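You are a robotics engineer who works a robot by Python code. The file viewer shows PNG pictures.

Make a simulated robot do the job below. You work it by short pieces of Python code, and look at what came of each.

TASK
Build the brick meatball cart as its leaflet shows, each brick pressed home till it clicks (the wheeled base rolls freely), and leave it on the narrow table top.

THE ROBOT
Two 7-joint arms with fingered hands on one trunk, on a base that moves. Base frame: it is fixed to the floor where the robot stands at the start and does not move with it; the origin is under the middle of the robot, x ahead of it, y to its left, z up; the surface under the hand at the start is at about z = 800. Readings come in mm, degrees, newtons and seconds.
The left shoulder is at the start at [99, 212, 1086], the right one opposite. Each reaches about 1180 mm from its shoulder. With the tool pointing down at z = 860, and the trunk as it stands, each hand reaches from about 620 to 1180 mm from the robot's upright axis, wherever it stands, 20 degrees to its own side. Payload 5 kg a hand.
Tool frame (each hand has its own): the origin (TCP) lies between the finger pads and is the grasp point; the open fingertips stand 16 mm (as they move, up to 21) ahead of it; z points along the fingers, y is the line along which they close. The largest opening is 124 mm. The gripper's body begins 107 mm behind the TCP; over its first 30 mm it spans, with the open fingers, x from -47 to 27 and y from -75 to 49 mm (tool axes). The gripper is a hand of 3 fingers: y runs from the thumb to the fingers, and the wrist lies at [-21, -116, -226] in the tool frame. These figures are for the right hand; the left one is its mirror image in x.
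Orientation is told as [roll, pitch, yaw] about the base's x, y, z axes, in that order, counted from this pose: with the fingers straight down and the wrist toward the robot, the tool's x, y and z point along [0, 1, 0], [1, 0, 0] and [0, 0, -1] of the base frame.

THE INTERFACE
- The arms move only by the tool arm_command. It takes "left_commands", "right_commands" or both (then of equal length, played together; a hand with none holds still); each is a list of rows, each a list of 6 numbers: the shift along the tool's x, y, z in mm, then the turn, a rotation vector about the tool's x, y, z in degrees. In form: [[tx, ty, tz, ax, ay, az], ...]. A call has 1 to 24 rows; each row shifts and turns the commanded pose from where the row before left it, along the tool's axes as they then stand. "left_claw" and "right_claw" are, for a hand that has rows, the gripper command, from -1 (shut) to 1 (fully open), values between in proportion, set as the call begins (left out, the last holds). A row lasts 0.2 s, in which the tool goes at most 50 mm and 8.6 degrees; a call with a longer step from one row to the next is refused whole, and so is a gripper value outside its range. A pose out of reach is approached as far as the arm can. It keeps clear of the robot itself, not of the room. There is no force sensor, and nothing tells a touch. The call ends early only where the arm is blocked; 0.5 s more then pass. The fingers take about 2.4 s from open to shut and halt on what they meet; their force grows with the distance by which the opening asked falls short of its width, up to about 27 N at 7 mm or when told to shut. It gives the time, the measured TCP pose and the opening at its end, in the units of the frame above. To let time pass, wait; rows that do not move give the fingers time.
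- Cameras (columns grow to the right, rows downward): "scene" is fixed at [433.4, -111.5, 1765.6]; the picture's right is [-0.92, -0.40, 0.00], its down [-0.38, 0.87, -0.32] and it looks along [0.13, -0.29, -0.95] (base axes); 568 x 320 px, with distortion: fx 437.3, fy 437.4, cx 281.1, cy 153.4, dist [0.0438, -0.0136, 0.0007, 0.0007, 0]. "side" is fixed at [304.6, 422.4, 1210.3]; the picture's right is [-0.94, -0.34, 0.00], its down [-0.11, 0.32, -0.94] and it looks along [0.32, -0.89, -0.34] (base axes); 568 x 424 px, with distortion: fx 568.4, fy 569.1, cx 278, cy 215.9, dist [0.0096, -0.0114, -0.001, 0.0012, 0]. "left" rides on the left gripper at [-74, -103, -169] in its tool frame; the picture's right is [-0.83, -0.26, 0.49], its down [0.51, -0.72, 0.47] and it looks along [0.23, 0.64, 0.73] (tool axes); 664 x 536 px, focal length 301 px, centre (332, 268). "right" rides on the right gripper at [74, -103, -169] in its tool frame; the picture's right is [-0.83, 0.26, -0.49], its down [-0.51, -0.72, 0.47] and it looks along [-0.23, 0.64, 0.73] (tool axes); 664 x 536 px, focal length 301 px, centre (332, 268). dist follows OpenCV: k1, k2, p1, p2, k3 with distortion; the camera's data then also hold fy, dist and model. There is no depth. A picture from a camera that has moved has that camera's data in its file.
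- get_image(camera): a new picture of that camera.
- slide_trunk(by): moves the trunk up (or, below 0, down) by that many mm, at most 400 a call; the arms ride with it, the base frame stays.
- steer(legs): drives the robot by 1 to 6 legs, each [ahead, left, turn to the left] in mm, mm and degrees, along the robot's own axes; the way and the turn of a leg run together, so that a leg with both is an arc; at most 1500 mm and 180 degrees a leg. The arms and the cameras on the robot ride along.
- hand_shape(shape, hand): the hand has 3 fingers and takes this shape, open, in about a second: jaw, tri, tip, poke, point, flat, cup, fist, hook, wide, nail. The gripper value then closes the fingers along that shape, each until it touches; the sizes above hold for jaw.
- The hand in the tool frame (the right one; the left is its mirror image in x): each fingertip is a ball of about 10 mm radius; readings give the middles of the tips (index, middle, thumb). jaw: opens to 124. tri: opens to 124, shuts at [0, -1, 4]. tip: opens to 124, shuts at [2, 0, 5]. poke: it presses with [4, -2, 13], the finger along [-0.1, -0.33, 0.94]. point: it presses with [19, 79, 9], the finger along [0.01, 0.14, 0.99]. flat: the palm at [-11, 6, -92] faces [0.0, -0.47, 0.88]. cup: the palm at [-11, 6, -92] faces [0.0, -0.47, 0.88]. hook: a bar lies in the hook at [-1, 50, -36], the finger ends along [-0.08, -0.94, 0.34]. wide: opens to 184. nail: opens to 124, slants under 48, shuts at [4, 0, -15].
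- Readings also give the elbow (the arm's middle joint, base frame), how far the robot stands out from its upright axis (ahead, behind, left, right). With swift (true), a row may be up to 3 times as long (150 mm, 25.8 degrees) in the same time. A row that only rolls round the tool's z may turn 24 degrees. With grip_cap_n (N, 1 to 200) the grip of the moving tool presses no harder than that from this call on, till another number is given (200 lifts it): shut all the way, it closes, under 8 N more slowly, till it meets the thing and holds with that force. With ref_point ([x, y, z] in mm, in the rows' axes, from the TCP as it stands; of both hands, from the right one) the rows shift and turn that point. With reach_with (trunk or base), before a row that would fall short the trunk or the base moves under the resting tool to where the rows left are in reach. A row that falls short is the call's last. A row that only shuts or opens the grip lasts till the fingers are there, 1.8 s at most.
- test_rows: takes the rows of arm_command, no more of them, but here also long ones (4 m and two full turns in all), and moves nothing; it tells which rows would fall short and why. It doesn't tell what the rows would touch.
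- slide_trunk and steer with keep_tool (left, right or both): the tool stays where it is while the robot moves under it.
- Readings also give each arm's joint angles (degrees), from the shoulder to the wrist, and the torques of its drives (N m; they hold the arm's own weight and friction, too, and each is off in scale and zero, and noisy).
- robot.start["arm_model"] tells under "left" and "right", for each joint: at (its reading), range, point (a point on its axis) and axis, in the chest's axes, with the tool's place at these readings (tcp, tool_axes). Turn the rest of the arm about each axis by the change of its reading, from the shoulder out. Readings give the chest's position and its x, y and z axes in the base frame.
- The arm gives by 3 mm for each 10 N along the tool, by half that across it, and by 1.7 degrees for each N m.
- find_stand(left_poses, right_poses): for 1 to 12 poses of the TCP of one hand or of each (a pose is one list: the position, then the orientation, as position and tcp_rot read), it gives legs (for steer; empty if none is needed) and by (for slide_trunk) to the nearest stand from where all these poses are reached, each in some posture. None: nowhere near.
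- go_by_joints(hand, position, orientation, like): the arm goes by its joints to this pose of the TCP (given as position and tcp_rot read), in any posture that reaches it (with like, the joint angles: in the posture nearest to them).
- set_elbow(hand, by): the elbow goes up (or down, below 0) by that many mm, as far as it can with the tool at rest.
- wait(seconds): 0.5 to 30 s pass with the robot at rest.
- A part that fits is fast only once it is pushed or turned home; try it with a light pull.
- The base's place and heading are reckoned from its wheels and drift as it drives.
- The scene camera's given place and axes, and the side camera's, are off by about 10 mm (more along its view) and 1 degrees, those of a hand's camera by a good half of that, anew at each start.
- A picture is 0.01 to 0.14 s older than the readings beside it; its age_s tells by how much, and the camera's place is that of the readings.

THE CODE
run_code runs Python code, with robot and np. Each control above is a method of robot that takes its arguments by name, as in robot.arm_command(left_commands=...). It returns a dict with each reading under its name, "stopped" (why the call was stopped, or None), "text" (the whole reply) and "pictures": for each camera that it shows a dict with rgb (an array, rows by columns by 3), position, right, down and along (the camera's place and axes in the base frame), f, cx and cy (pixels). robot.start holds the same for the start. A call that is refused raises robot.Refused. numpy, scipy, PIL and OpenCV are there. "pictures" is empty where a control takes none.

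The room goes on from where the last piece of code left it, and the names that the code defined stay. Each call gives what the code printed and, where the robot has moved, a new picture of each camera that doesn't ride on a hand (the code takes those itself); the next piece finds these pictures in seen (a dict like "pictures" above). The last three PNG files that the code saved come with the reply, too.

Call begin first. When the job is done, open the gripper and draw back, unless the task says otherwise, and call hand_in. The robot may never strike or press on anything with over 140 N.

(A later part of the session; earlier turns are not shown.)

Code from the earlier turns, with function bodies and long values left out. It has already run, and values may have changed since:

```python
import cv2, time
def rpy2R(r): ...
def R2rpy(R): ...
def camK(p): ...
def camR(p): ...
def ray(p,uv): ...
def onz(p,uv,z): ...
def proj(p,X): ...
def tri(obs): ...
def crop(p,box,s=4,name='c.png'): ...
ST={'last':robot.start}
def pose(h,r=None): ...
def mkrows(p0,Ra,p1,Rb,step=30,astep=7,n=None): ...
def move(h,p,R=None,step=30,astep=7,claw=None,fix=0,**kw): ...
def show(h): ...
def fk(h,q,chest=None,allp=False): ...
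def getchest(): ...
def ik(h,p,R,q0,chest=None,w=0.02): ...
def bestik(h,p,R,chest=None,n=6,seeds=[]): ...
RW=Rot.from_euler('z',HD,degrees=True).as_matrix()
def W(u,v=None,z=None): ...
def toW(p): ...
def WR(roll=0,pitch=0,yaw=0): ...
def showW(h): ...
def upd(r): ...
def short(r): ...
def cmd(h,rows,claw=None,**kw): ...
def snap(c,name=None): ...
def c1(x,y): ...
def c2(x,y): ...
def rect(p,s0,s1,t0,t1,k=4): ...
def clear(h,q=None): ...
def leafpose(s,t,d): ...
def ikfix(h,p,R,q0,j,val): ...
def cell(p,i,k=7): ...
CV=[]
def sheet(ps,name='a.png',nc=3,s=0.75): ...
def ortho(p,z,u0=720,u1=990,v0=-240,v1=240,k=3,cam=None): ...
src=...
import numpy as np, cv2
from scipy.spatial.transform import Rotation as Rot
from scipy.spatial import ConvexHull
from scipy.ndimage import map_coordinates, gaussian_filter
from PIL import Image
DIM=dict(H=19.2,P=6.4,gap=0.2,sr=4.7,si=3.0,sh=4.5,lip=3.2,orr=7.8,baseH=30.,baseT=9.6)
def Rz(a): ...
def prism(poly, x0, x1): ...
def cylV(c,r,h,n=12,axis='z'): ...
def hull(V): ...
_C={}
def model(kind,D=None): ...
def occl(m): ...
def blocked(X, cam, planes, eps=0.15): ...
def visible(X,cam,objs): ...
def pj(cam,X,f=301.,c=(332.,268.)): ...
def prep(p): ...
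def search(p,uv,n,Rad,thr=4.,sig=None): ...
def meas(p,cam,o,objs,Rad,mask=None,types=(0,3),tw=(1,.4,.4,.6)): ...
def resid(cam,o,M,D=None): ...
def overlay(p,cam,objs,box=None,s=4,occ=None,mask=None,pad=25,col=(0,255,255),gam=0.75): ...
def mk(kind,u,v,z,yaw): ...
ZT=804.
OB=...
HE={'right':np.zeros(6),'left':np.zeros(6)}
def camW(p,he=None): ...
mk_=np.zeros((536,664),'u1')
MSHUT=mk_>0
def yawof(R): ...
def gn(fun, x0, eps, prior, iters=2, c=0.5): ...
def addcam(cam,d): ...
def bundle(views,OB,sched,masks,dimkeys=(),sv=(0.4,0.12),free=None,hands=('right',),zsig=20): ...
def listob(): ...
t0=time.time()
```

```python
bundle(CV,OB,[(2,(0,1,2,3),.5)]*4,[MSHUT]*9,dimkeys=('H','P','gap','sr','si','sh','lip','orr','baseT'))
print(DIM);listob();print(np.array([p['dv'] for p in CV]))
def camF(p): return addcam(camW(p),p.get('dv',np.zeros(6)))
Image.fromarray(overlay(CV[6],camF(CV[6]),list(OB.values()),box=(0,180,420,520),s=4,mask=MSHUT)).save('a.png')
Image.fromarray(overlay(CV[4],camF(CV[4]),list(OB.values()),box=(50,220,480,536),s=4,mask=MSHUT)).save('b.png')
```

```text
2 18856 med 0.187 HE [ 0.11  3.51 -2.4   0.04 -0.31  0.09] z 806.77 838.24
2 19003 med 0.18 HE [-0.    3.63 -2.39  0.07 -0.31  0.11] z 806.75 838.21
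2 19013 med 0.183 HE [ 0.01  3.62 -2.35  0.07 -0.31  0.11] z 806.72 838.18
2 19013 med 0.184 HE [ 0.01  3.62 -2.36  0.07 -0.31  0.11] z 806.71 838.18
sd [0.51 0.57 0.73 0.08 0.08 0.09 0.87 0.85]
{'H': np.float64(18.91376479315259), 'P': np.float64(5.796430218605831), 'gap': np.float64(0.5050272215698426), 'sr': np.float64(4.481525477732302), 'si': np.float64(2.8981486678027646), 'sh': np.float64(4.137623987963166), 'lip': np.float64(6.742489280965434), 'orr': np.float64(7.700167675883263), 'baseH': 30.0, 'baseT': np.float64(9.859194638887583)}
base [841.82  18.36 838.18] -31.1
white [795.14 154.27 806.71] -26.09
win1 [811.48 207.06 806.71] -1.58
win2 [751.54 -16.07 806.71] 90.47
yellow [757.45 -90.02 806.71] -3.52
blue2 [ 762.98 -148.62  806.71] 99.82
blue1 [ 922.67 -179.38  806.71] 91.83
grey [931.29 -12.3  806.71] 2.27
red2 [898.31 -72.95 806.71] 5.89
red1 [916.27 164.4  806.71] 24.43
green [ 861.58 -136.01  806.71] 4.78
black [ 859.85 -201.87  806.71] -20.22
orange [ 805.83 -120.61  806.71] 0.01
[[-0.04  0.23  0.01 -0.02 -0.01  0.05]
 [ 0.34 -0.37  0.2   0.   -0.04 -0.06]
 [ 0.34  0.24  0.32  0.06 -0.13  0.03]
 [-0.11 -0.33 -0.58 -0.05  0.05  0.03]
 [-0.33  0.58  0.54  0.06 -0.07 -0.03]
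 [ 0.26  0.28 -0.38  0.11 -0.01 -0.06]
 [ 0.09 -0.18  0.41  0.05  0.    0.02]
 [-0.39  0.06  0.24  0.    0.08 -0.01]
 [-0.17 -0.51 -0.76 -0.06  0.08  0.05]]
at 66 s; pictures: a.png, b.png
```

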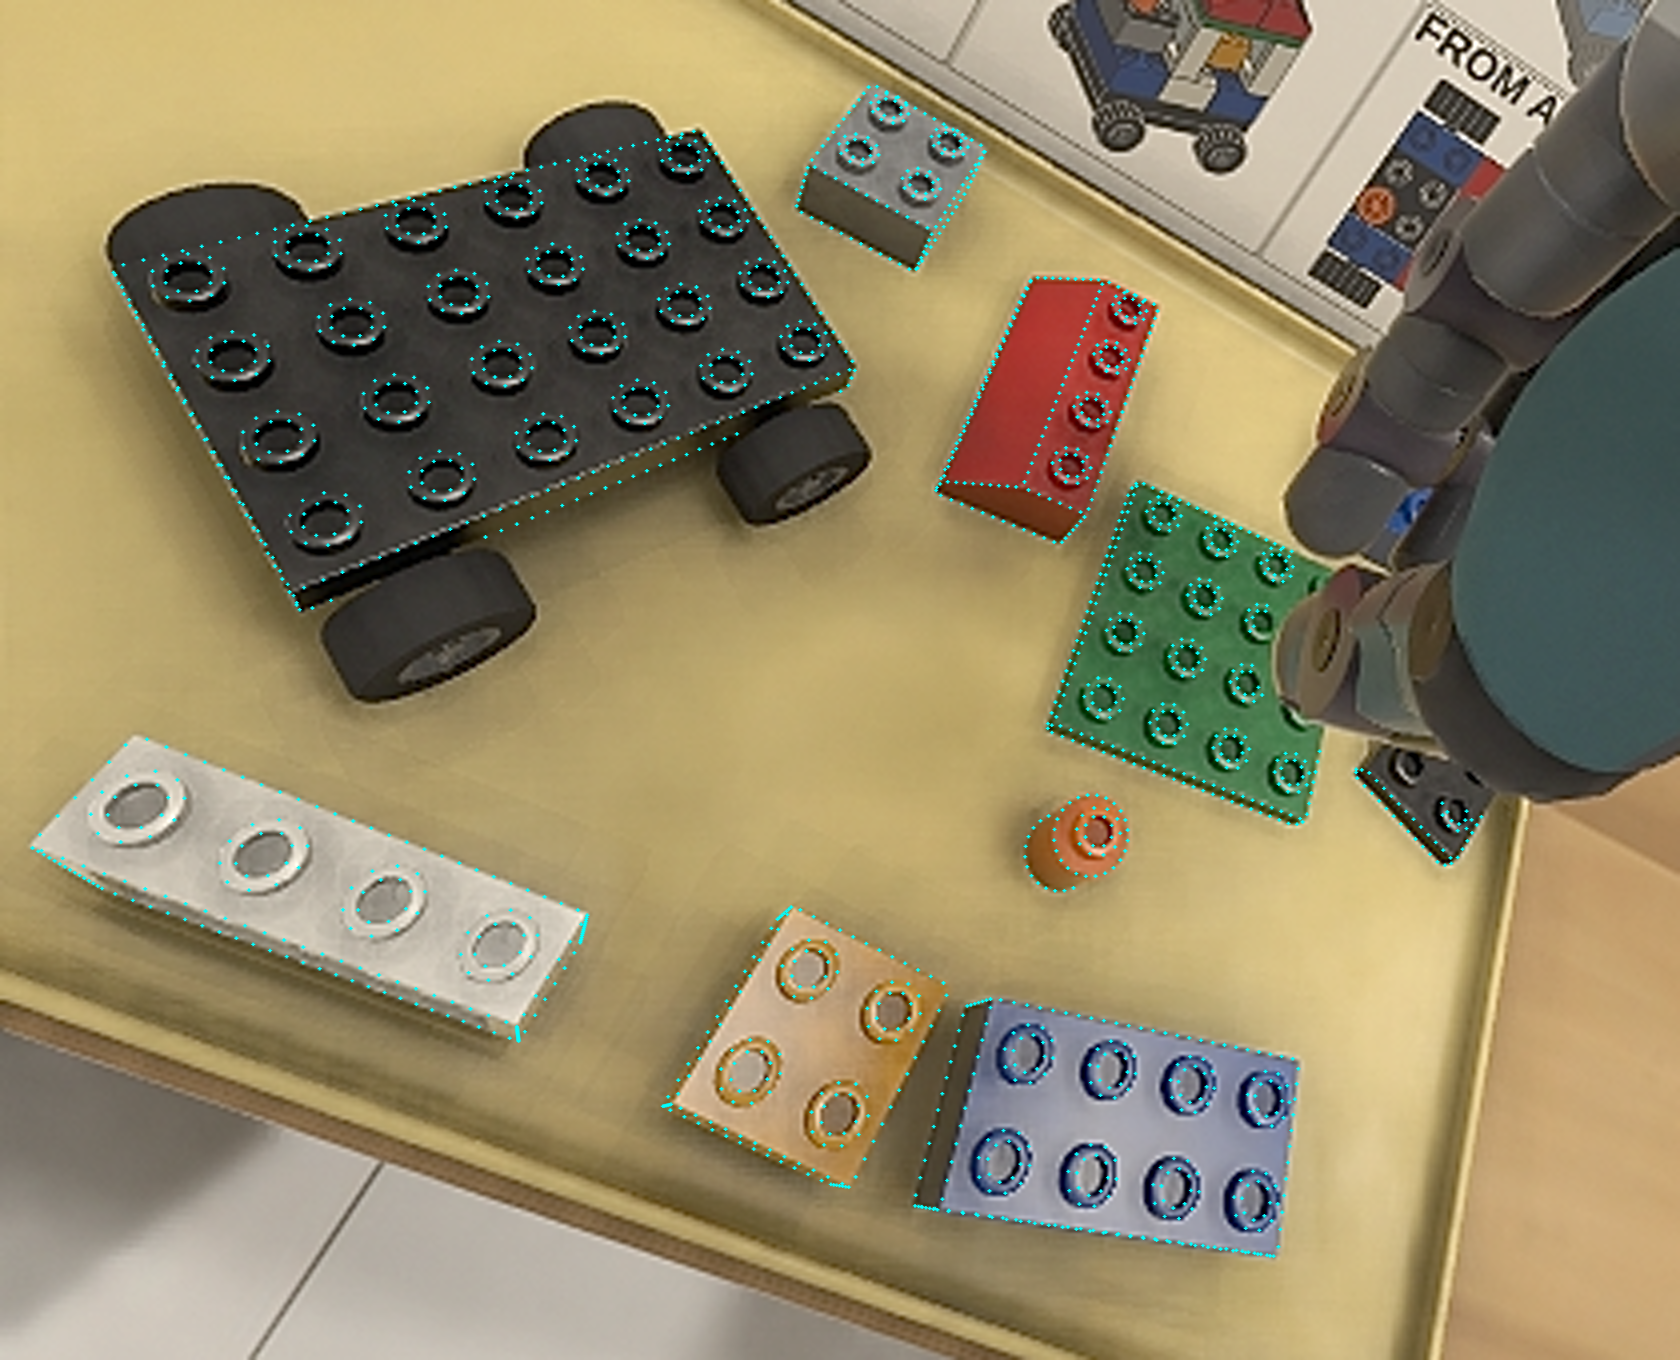

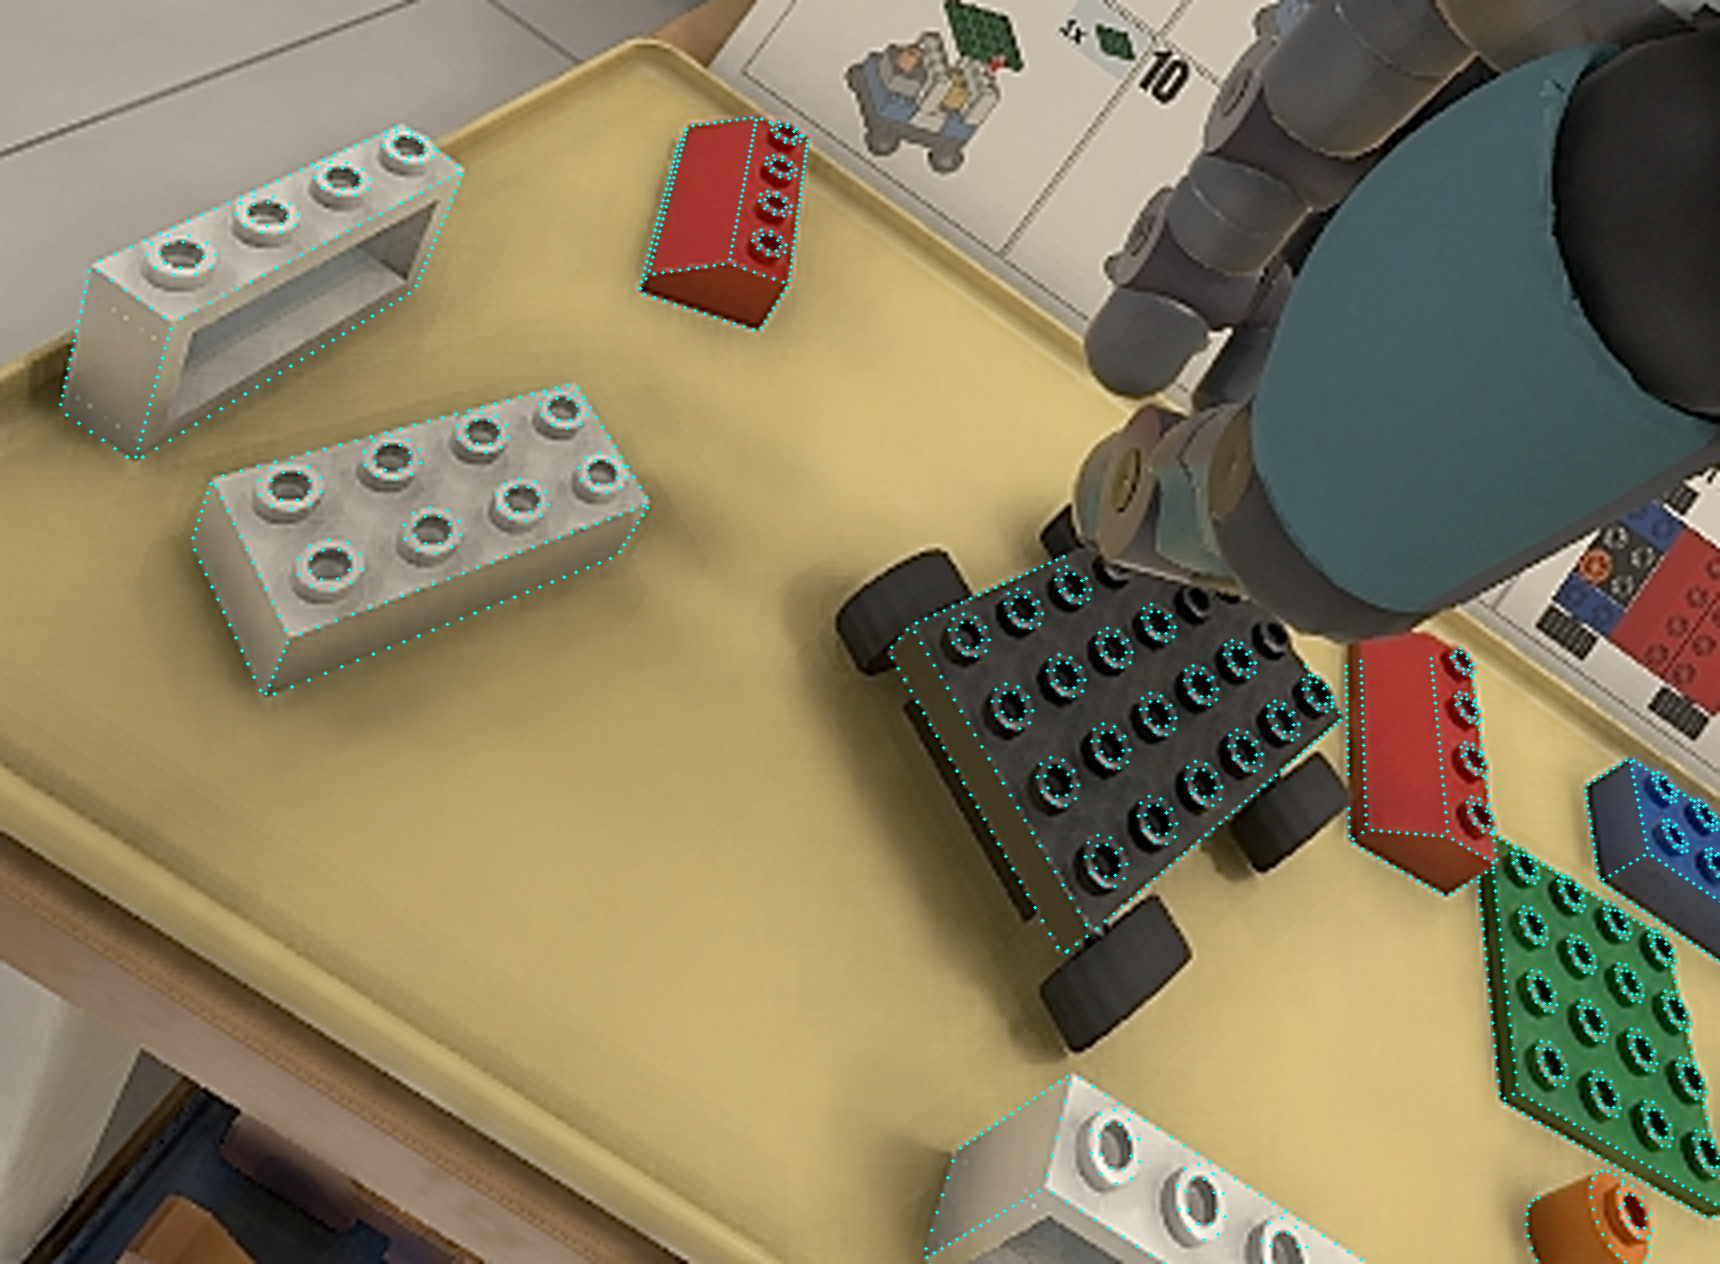

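```python
DIM.update(H=19.2,P=6.4,lip=6.4,baseT=9.6,gap=0.4,sr=4.5,si=2.9,sh=4.2,orr=7.7)
r=move('right',W(800,-120,1090),WR(0,-10,10));showW('right');print(clear('right'))
r=move('right',W(700,-330,1160),WR(0,-10,10));showW('right');print(clear('right'))
CL=[]
r=move('left',W(820,200,1000),WR(0,0,-20),claw=-0.9);showW('left')
views=[((860,110,920),(0,0,-20)),((880,40,900),(0,0,-40)),((850,-60,900),(0,0,-55)),((820,0,910),(0,-20,-10)),((830,120,900),(0,0,10)),((830,190,910),(-15,-15,-10)),((840,130,900),(-30,-20,-40)),((860,60,930),(15,10,-20))]
for p,o in views:
    r=move('left',W(*p),WR(*o));showW('left');upd(robot.wait(seconds=0.5));CL.append(snap('left'))
    if short(r):break
sheet(CL)
```

```text
right t 68.2 W [ 802.91 -121.99 1089.2 ] [-0.3 -9.9 10.3] open 4.3 q [122, 43, -60, 109, 59, -88, 48] elb [ 469. -512. 1088.]
[156. 347. 187. 278.]
right t 70.6 W [ 697.35 -332.01 1161.1 ] [  0.2 -10.   10.2] open 4.3 q [121, 68, -48, 115, 77, -87, 34] elb [ 305. -643. 1098.]
[270. 999. 151. 348.]
left t 72.6 W [ 818.69  200.2  1003.3 ] [ -0.1   0.1 -19.7] open 11.6 q [117, 48, -60, 101, 70, -82, 29] elb [ 433.  550. 1048.]
left t 74.3 W [861.06 107.15 919.7 ] [ -0.1   0.1 -19.7] open 6.9 q [113, 38, -64, 96, 61, -77, 33] elb [ 483.  484. 1011.]
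left t 75.9 W [877.84  40.65 900.6 ] [  0.   -0.1 -40.3] open 6.9 q [113, 32, -64, 88, 70, -71, 11] elb [ 509.  436. 1004.]
left t 77.7 W [852.99 -60.48 899.2 ] [  0.2   0.  -55. ] open 6.9 q [113, 24, -65, 85, 75, -71, 1] elb [536. 377. 996.]
left t 80.4 W [819.25   0.94 910.  ] [ -0.5 -20.1  -9.9] open 6.9 q [105, 34, -65, 114, 28, -80, 60] elb [489. 451. 951.]
left t 82.4 W [825.88 120.13 899.3 ] [ 0.   0.  10.2] open 6.9 q [108, 36, -61, 104, 44, -96, 64] elb [481. 474. 974.]
left t 84.3 W [832.26 189.85 911.5 ] [-15.1 -14.9 -10.2] open 6.9 q [96, 53, -50, 109, 56, -59, 43] elb [370. 579. 950.]
left t 86.4 W [839.8 130.1 900.6] [-29.8 -20.4 -40.2] open 6.9 q [93, 44, -44, 88, 104, -57, -11] elb [409. 526. 909.]
left t 89.1 W [859.04  58.79 930.  ] [ 14.8  10.1 -19.9] open 6.9 q [121, 28, -73, 89, 58, -91, 31] elb [ 533.  405. 1058.]
at 90 s; pictures: scene, side, a.png
```

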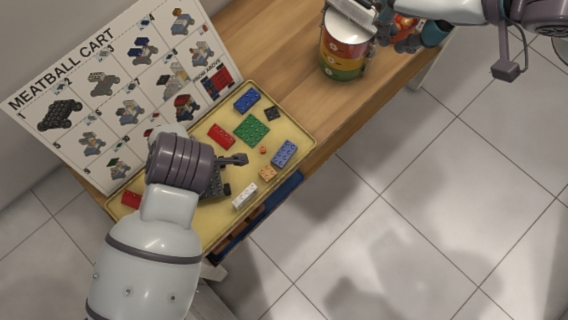

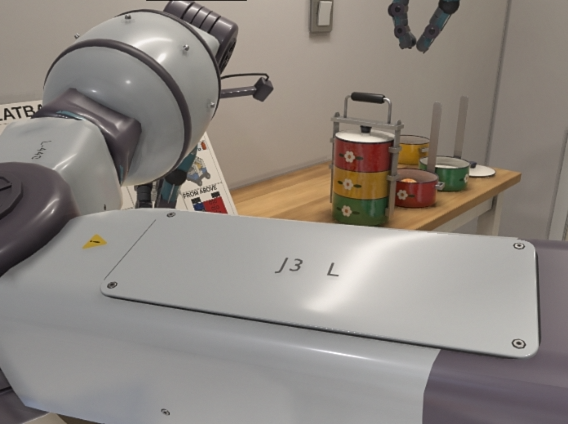

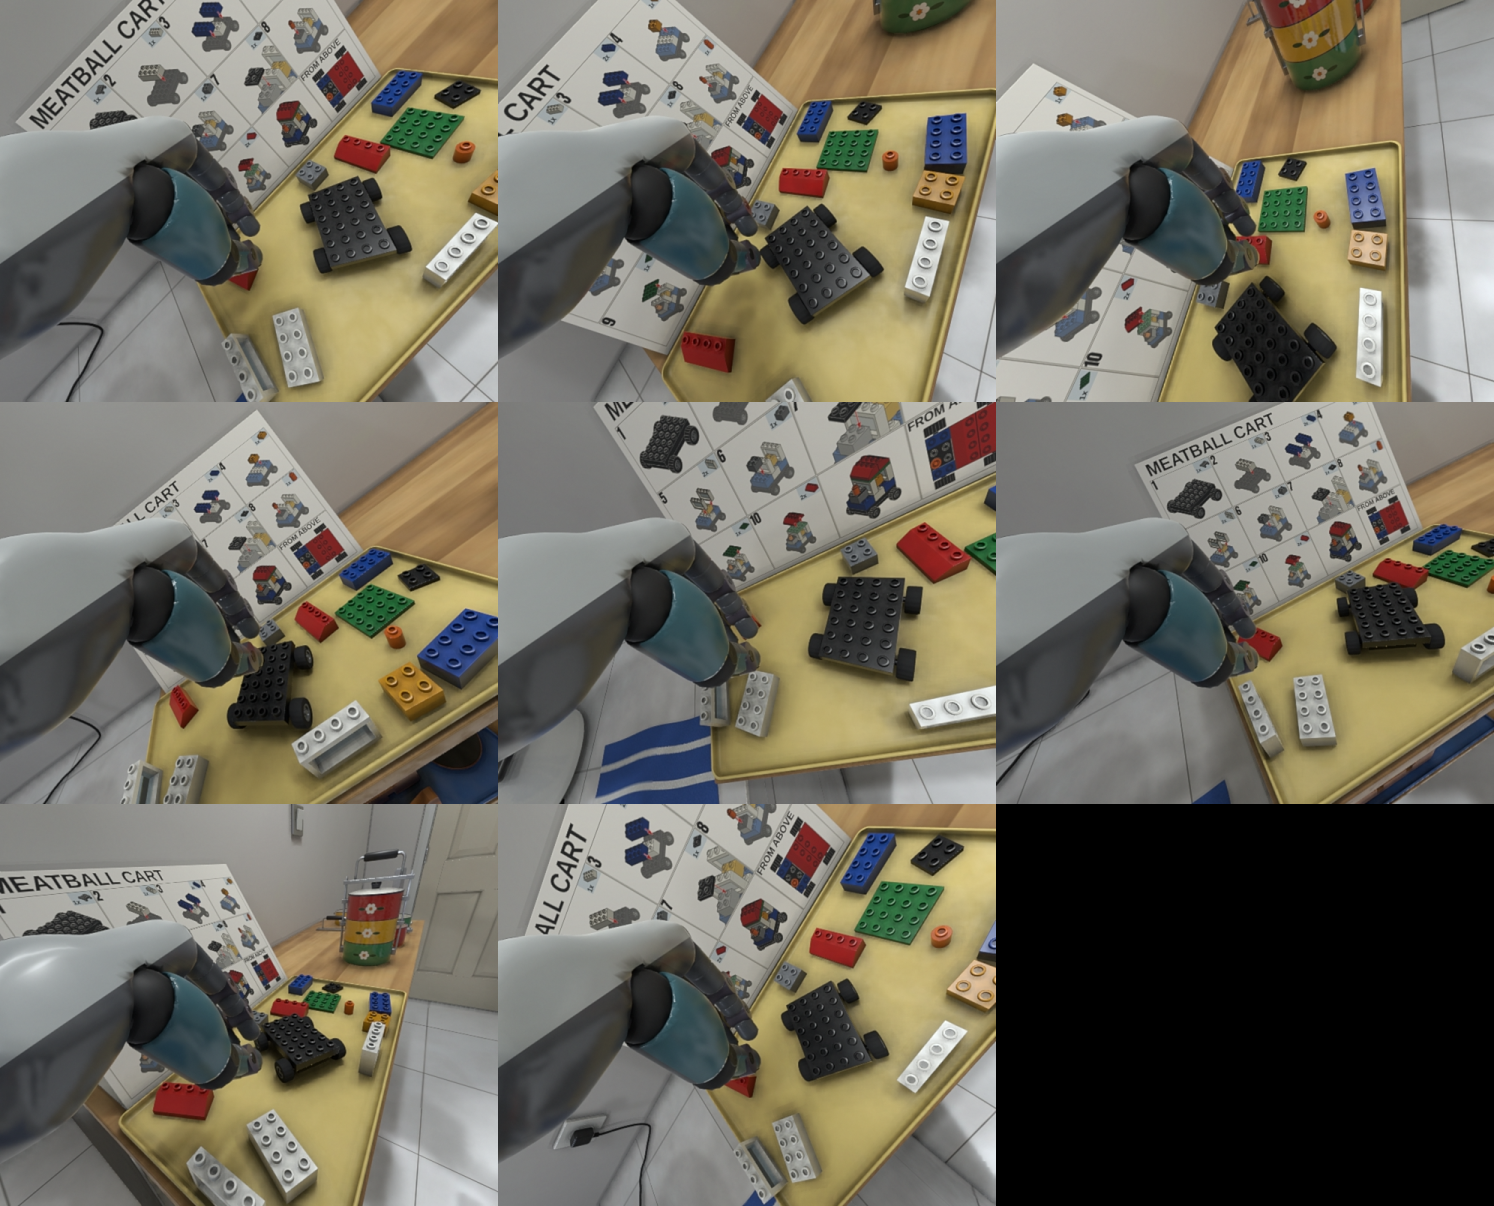

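```python
MSHUTL=cv2.dilate(np.roll(MSHUT[:,::-1],(-3,0),(0,1)).astype('u1'),np.ones((7,7),'u1'))>0
bundle(CL,OB,[(9,(0,3),3),(7,(0,3),2),(5,(0,3),1.5),(3,(0,3),.7),(2,(0,3),.5)],[MSHUTL]*8,free=[],hands=('left',),zsig=.001,sv=(0.6,0.15))
print(np.array([p['dv'] for p in CL]))
bundle(CV+CL,OB,[(2,(0,1,2,3),.5)]*3,[MSHUT]*9+[MSHUTL]*8,hands=('right','left'),sv=(0.5,0.12))
listob();print(np.array([p['dv'] for p in CV+CL]))
Image.fromarray(overlay(CL[1],camF(CL[1]),list(OB.values()),box=(230,110,664,536),s=3,mask=MSHUTL)).save('a.png')
crop(CL[6],(380,30,664,330),4,'b.png')
```

```text
9 8926 med 2.401 HE [-4.2  -0.93  0.17 -0.71  0.68 -0.03] z 806.71 838.18
7 9039 med 1.547 HE [-6.58 -0.33  0.84 -1.    1.11 -0.02] z 806.71 838.18
5 9062 med 0.775 HE [-5.23  3.23  0.77 -0.54  0.89  0.15] z 806.71 838.18
3 8970 med 0.393 HE [-4.17  5.28  0.84 -0.24  0.7   0.24] z 806.71 838.18
2 8848 med 0.304 HE [-3.92  5.81  0.96 -0.17  0.66  0.27] z 806.71 838.18
sd [0.25 0.24 0.22 0.06 0.06 0.05 0.   0.  ]
[[ 0.27 -0.14 -0.33 -0.04  0.01 -0.04]
 [ 0.48  0.81 -1.38  0.04 -0.05  0.  ]
 [-0.76  0.28  1.05 -0.05  0.06 -0.06]
 [-0.28 -0.06  0.67  0.05 -0.09  0.07]
 [ 0.05  0.26 -0.15 -0.03 -0.02  0.03]
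 [ 0.74 -1.13 -0.29  0.01 -0.12  0.02]
 [-0.3  -0.66  0.21 -0.03  0.11  0.04]
 [-0.16  0.78  1.39  0.1   0.22 -0.  ]]
2 38445 med 0.261 HE [-0.29  4.14 -1.54  0.03 -0.33  0.08 -3.    6.61  1.84 -0.15  0.62  0.26] z 804.64 836.46
2 38565 med 0.252 HE [-0.16  4.21 -1.37  0.03 -0.35  0.04 -2.72  6.68  2.03 -0.15  0.58  0.23] z 804.47 836.31
2 38547 med 0.25 HE [-0.14  4.22 -1.36  0.03 -0.35  0.04 -2.72  6.68  2.06 -0.15  0.58  0.23] z 804.46 836.29
sd [0.43 0.44 0.49 0.06 0.06 0.07 0.44 0.45 0.48 0.06 0.07 0.07 0.55 0.55]
base [842.17  17.85 836.29] -31.04
white [795.24 154.06 804.46] -26.07
win1 [811.5  206.94 804.46] -1.7
win2 [751.73 -16.73 804.46] 90.56
yellow [757.72 -90.97 804.46] -3.46
blue2 [ 763.33 -149.76  804.46] 99.86
blue1 [ 923.6  -180.53  804.46] 91.95
grey [931.99 -12.87 804.46] 2.29
red2 [899.06 -73.78 804.46] 5.88
red1 [916.71 164.32 804.46] 24.47
green [ 862.14 -136.95  804.46] 4.87
black [ 860.4  -203.02  804.46] -19.94
orange [ 806.34 -121.7   804.46] 0.02
[[ 0.06  0.38  0.05 -0.05 -0.03  0.05]
 [ 0.47 -0.51  0.27 -0.    0.   -0.05]
 [ 0.37  0.11  0.33  0.05 -0.06  0.02]
 [-0.27 -0.32 -0.72 -0.    0.07  0.04]
 [-0.73  0.63  0.5   0.06 -0.01 -0.02]
 [ 0.51  0.33 -0.6   0.08 -0.04 -0.06]
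 [ 0.3  -0.34  0.46  0.02 -0.02  0.02]
 [-0.62 -0.27  0.35 -0.02  0.1  -0.04]
 [-0.13 -0.24 -1.01 -0.05  0.03  0.07]
 [ 0.37 -0.39 -0.15 -0.04  0.01 -0.05]
 [ 0.73  0.42 -1.29  0.05 -0.04  0.02]
 [-0.54 -0.17  1.01 -0.06  0.03 -0.09]
 [-0.69 -0.45  0.84  0.04 -0.03  0.06]
 [ 0.18 -0.01 -0.1  -0.04  0.    0.03]
 [ 0.45 -0.63 -0.1   0.03 -0.08  0.01]
 [-0.    0.24 -0.02  0.01  0.09  0.02]
 [-0.46  1.23  0.17  0.04  0.08  0.02]]
at 90 s; pictures: a.png, b.png
```

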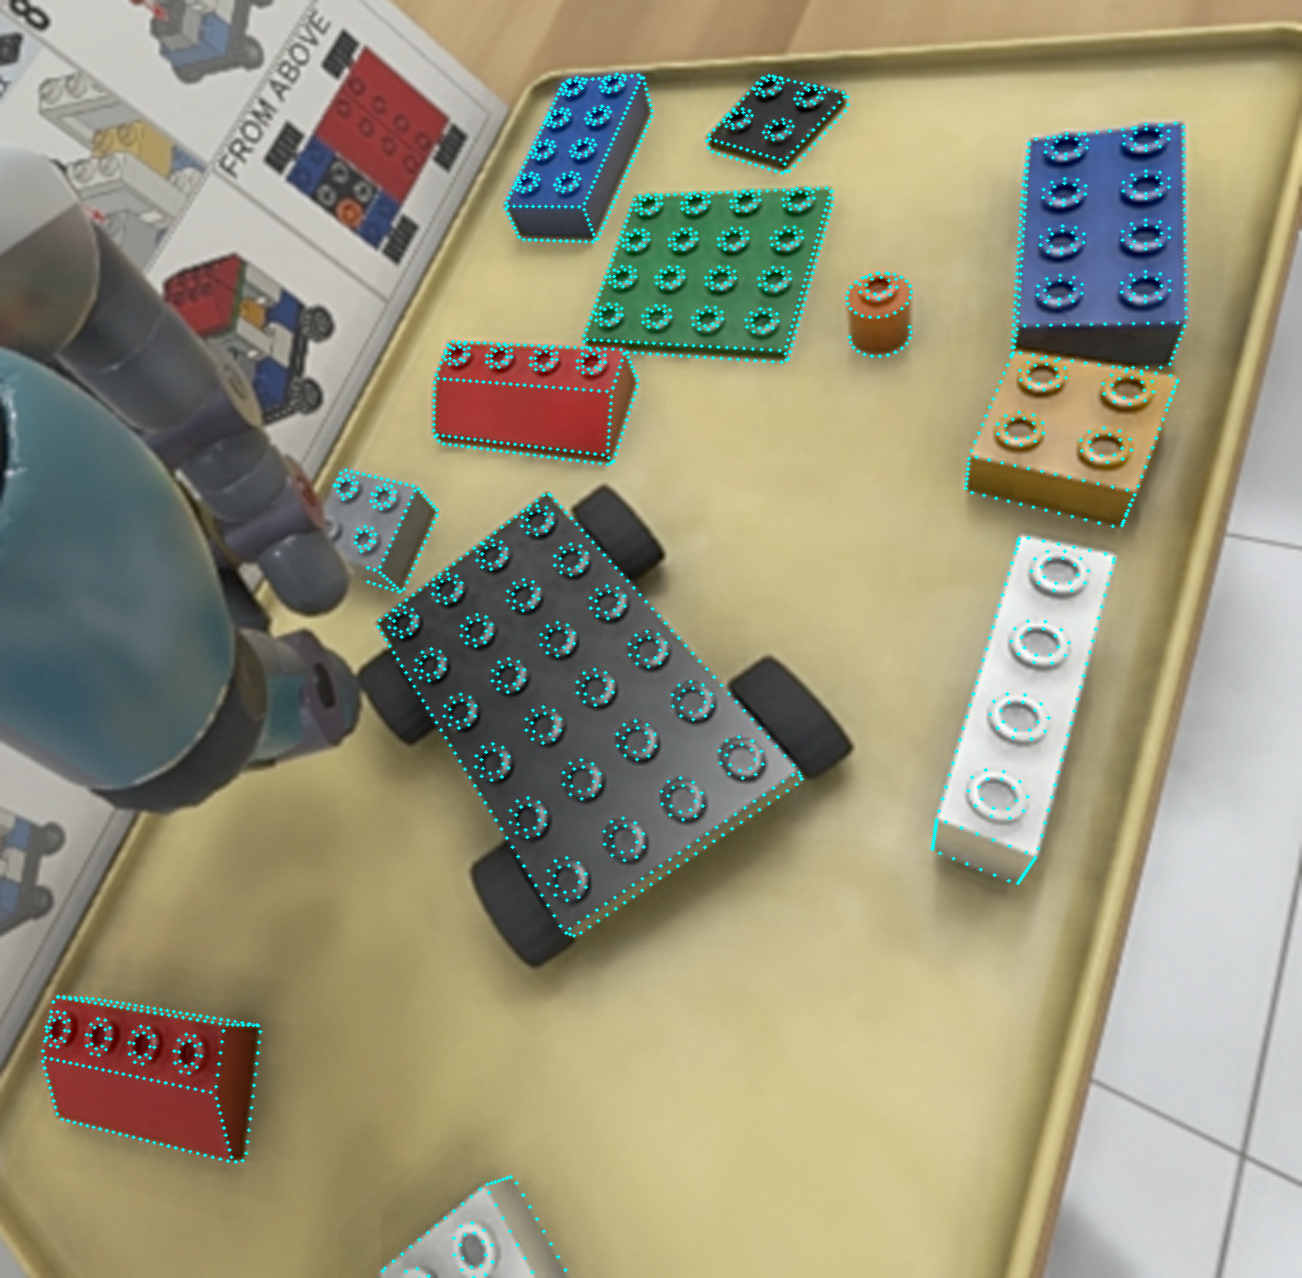

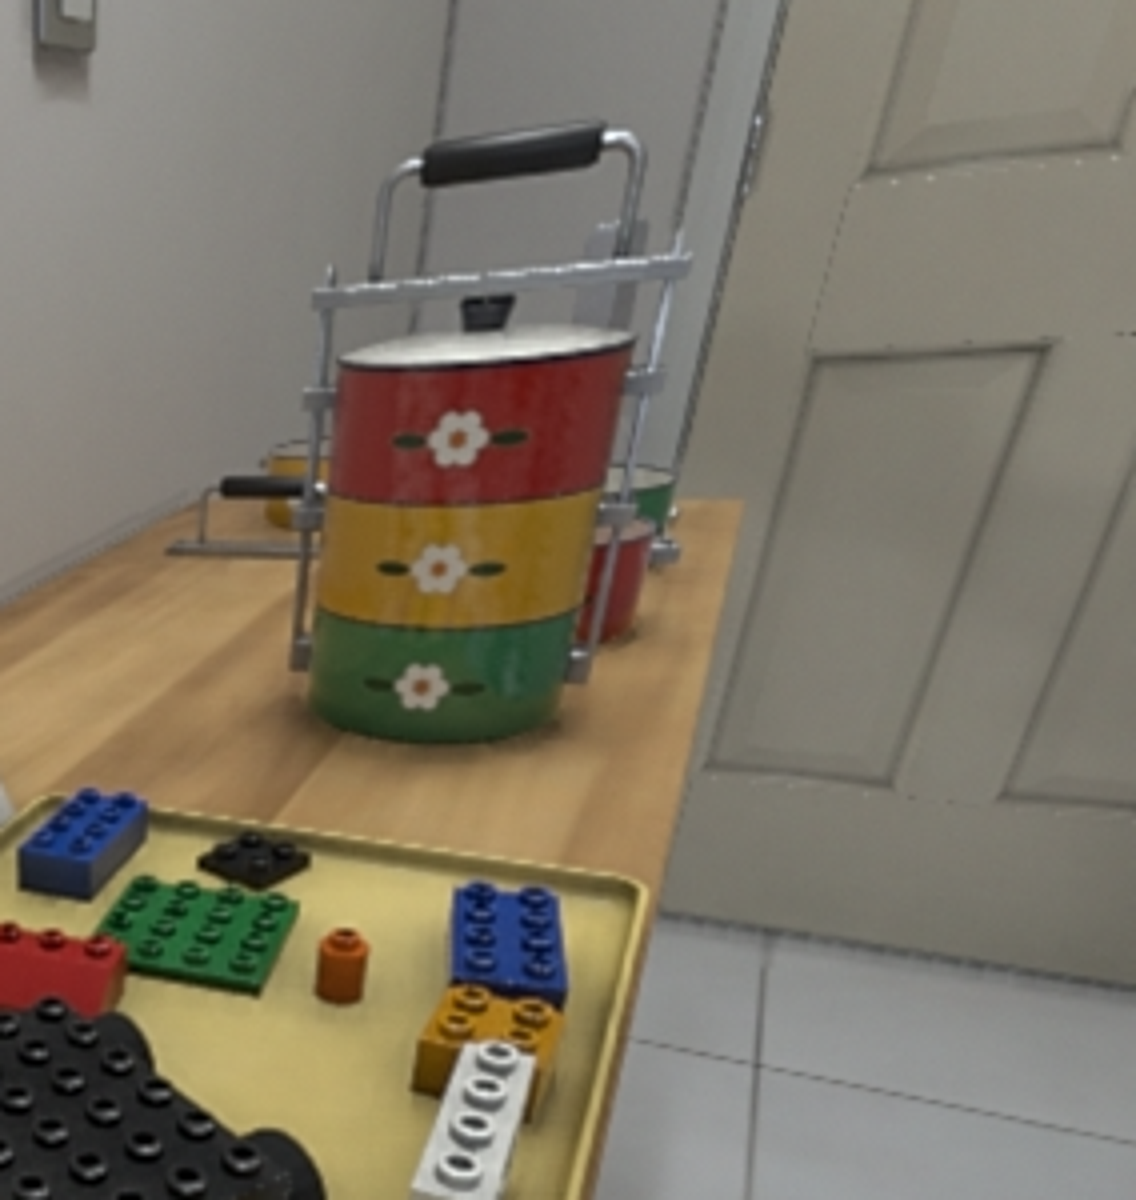

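```python
def rayW(p,uv):
    o,Rc=camF(p);v=Rc@np.r_[(np.array(uv,float)-[332,268])/301,1];return o,v/np.linalg.norm(v)
def triW(obs):
    A=np.zeros((3,3));b=np.zeros(3)
    for p,uv in obs:
        o,v=rayW(p,uv);M=np.eye(3)-np.outer(v,v);A+=M;b+=M@o
    X=np.linalg.solve(A,b);return X,[round(float(np.linalg.norm(pj(camF(p),X[None])[0]-uv)),1) for p,uv in obs]
def onzW(p,uv,z):
    o,v=rayW(p,uv);return o+v*(z-o[2])/v[2]
def orthoF(p,z,**kw):
    o,Rc=camF(p);return ortho(p,z,cam=(W(o),RW@Rc),**kw)
Image.fromarray(np.vstack([orthoF(CV[8],815,k=3),orthoF(CL[7],815,k=3)])).save('a.png')
r=move('left',W(830,210,960),WR(-30,-20,-40));showW('left')
r=move('right',W(800,-120,1100),WR(0,0,30));showW('right')
r=move('right',W(830,20,930),WR(0,0,20));showW('right');print(clear('right'))
ims=[]
for sh,cl in(('jaw',-0.2),('tip',-0.2),('nail',-0.3)):
    r=upd(robot.hand_shape(shape=sh,hand='right'));r=cmd('right',[[0]*6],claw=cl);print(sh,r['right_opening'],r['right_fingertips'])
    ims+=[snap('left'),snap('right')]
sheet(ims,'b.png',2,1.0)
```

```text
left t 91.8 W [831.89 210.09 959.9 ] [-29.9 -20.  -40.2] open 6.9 q [96, 50, -42, 87, 110, -63, -13] elb [389. 563. 948.]
right t 94.7 W [ 800.22 -117.92 1098.8 ] [ 0.1 -0.3 30. ] open 4.3 q [123, 40, -56, 98, 76, -88, 24] elb [ 483. -495. 1088.]
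right t 96.8 W [833.94  19.16 929.7 ] [-0.3  0.1 19.8] open 4.3 q [115, 28, -67, 97, 56, -82, 43] elb [ 529. -403. 1018.]
[112. 167. 263. 120.]
jaw 49.8 [[7.7, 35.4, 4.6], [-14.1, 34.7, 4.7], [-0.6, -35.8, 4.8]]
tip 50.7 [[-0.3, 33.4, 5.1], [-13.1, -3.9, -56.1], [0.1, -35.6, 3.5]]
nail 42.2 [[3.5, 29.9, -15.3], [-13.0, -4.0, -57.2], [1.7, -32.3, -15.8]]
at 105 s; pictures: scene, side, a.png, b.png
```

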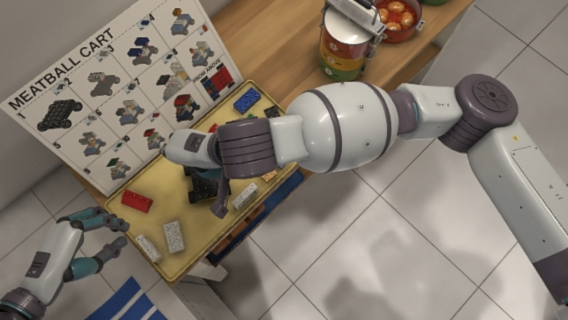

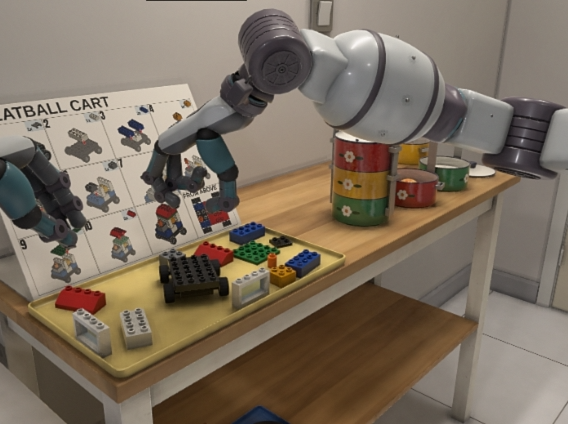

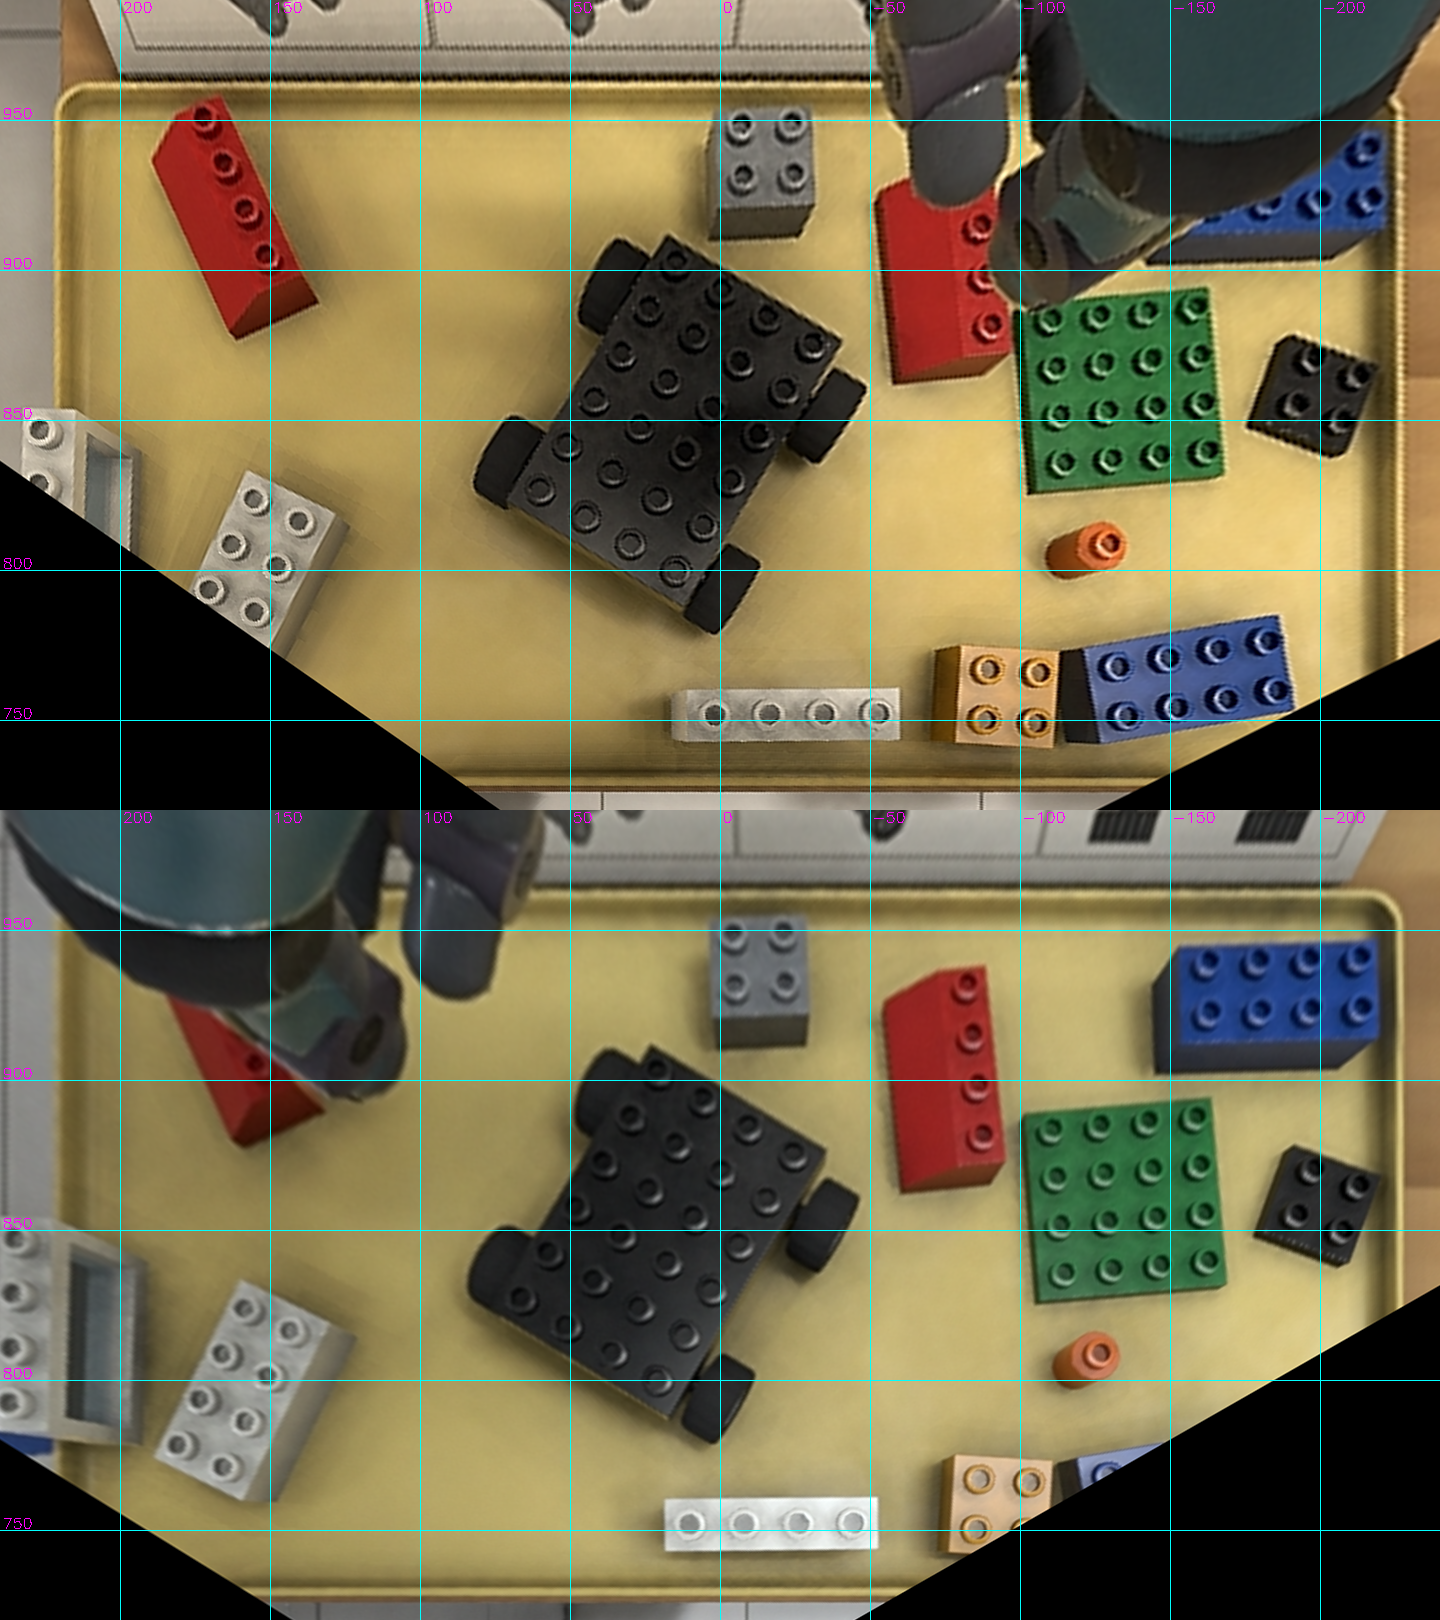

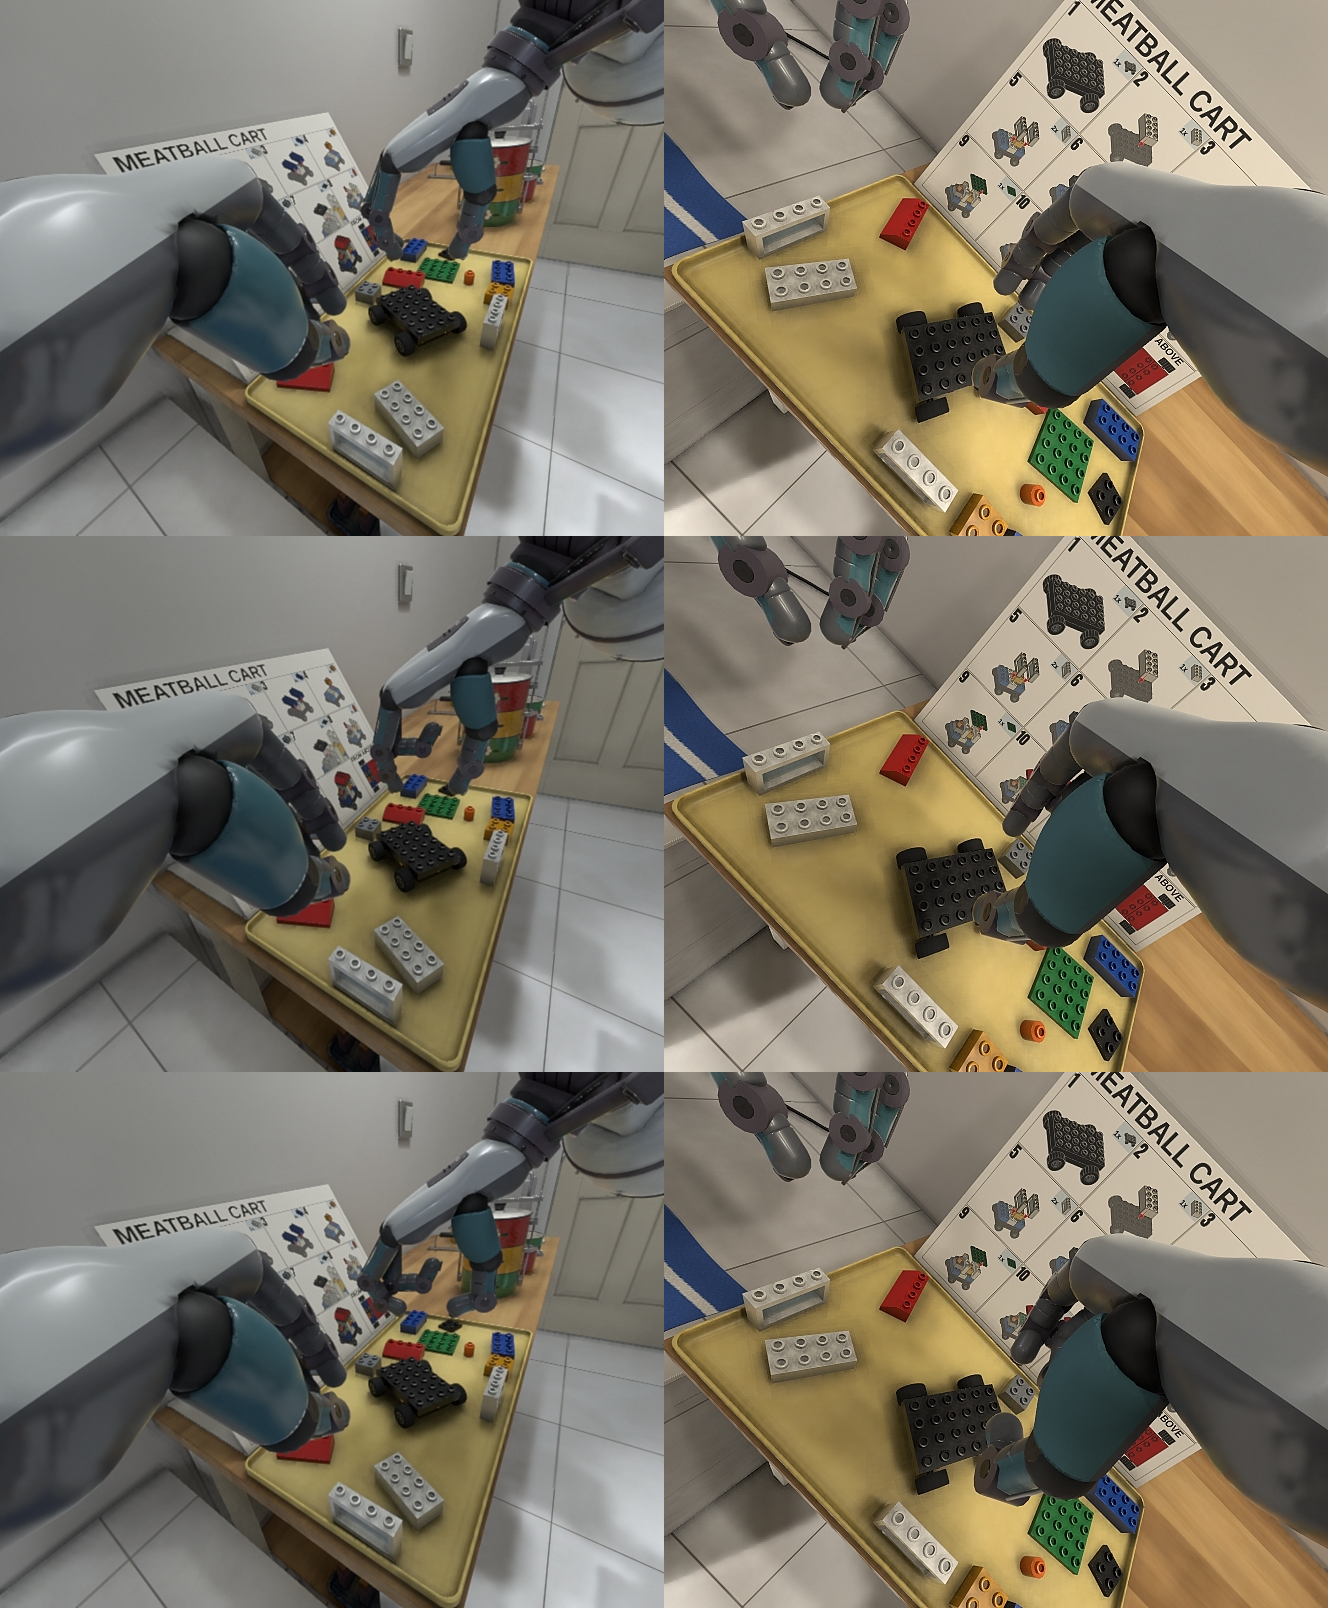

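```python
r=upd(robot.hand_shape(shape='jaw',hand='right'))
r=move('right',W(790,40,960),WR(0,0,0));showW('right')
r=move('left',W(915,130,960),WR(-40,-30,-20));showW('left')
print(camW(snap('left'))[0])
ims=[];TIPS={}
def handcrop(p,h,s=4,w=75,hh=65):
    P,R=pose(h);c=pj(camW(p),toW(P+R@[0,0,-25])[None])[0].astype(int)
    im=cv2.getRectSubPix(p['rgb'],(2*w,2*hh),(float(c[0]),float(c[1])))
    im=(255*(im/255.)**0.7).astype('u1');im=cv2.resize(im,None,fx=s,fy=s,interpolation=cv2.INTER_CUBIC)
    for t in ST['last'][h+'_fingertips']:
        X=toW(P+R@t);uv=(pj(camW(p),X[None])[0]-c+[w,hh])*s;rad=301*10/((X-camW(p)[0])@camW(p)[1][:,2])*s
        cv2.circle(im,(int(uv[0]),int(uv[1])),2,(0,255,0),-1)
    return im
for sh,cls in(('jaw',(0.03,-0.5,-0.75)),('tip',(0.03,-0.5,-0.75)),('nail',(0.03,-0.3,-0.5))):
    r=upd(robot.hand_shape(shape=sh,hand='right'))
    for cl in cls:
        r=cmd('right',[[0]*6],claw=cl);print(sh,cl,r['right_opening'],r['right_fingertips'])
        p=snap('left');ims.append(handcrop(p,'right',s=3.3,w=85,hh=70))
Image.fromarray(p['rgb']).save('b.png')
sheet(ims,'a.png',3,1.0)
```

```text
right t 107.3 W [791.27  39.63 961.2 ] [0.2 0.  0.2] open 116.4 q [118, 25, -68, 103, 51, -98, 68] elb [ 543. -380. 1037.]
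left t 108.7 W [914.02 128.76 959.2 ] [-40.1 -30.  -20.1] open 6.9 q [93, 43, -44, 87, 100, -39, 0] elb [418. 521. 909.]
[ 767.31  243.03 1054.59]
jaw 0.03 63.8 [[8.0, 41.3, 5.4], [-15.1, 42.0, 5.2], [0.5, -41.8, 4.3]]
jaw -0.5 33.5 [[8.0, 25.4, 5.1], [-15.2, 24.5, 5.1], [-0.3, -25.6, 3.7]]
jaw -0.75 14.6 [[7.5, 17.0, 5.0], [-14.7, 17.4, 5.8], [-0.4, -18.1, 2.5]]
tip 0.03 61.5 [[-0.1, 39.9, 4.3], [-12.6, -3.5, -56.9], [0.6, -42.1, 4.5]]
tip -0.5 28.2 [[1.7, 23.7, 5.3], [-11.8, -4.2, -57.1], [-0.8, -26.1, 4.0]]
tip -0.75 14.0 [[2.2, 17.5, 4.5], [-12.8, -4.1, -57.4], [-0.4, -18.5, 4.5]]
nail 0.03 63.2 [[-0.5, 41.0, -1.9], [-13.1, -4.4, -55.5], [0.1, -42.4, -3.9]]
nail -0.3 42.4 [[3.0, 32.4, -14.0], [-13.2, -3.4, -58.3], [3.0, -32.9, -16.2]]
nail -0.5 30.8 [[4.6, 25.7, -14.7], [-13.2, -3.4, -58.3], [3.2, -27.3, -16.5]]
at 126 s; pictures: scene, side, b.png, a.png
```

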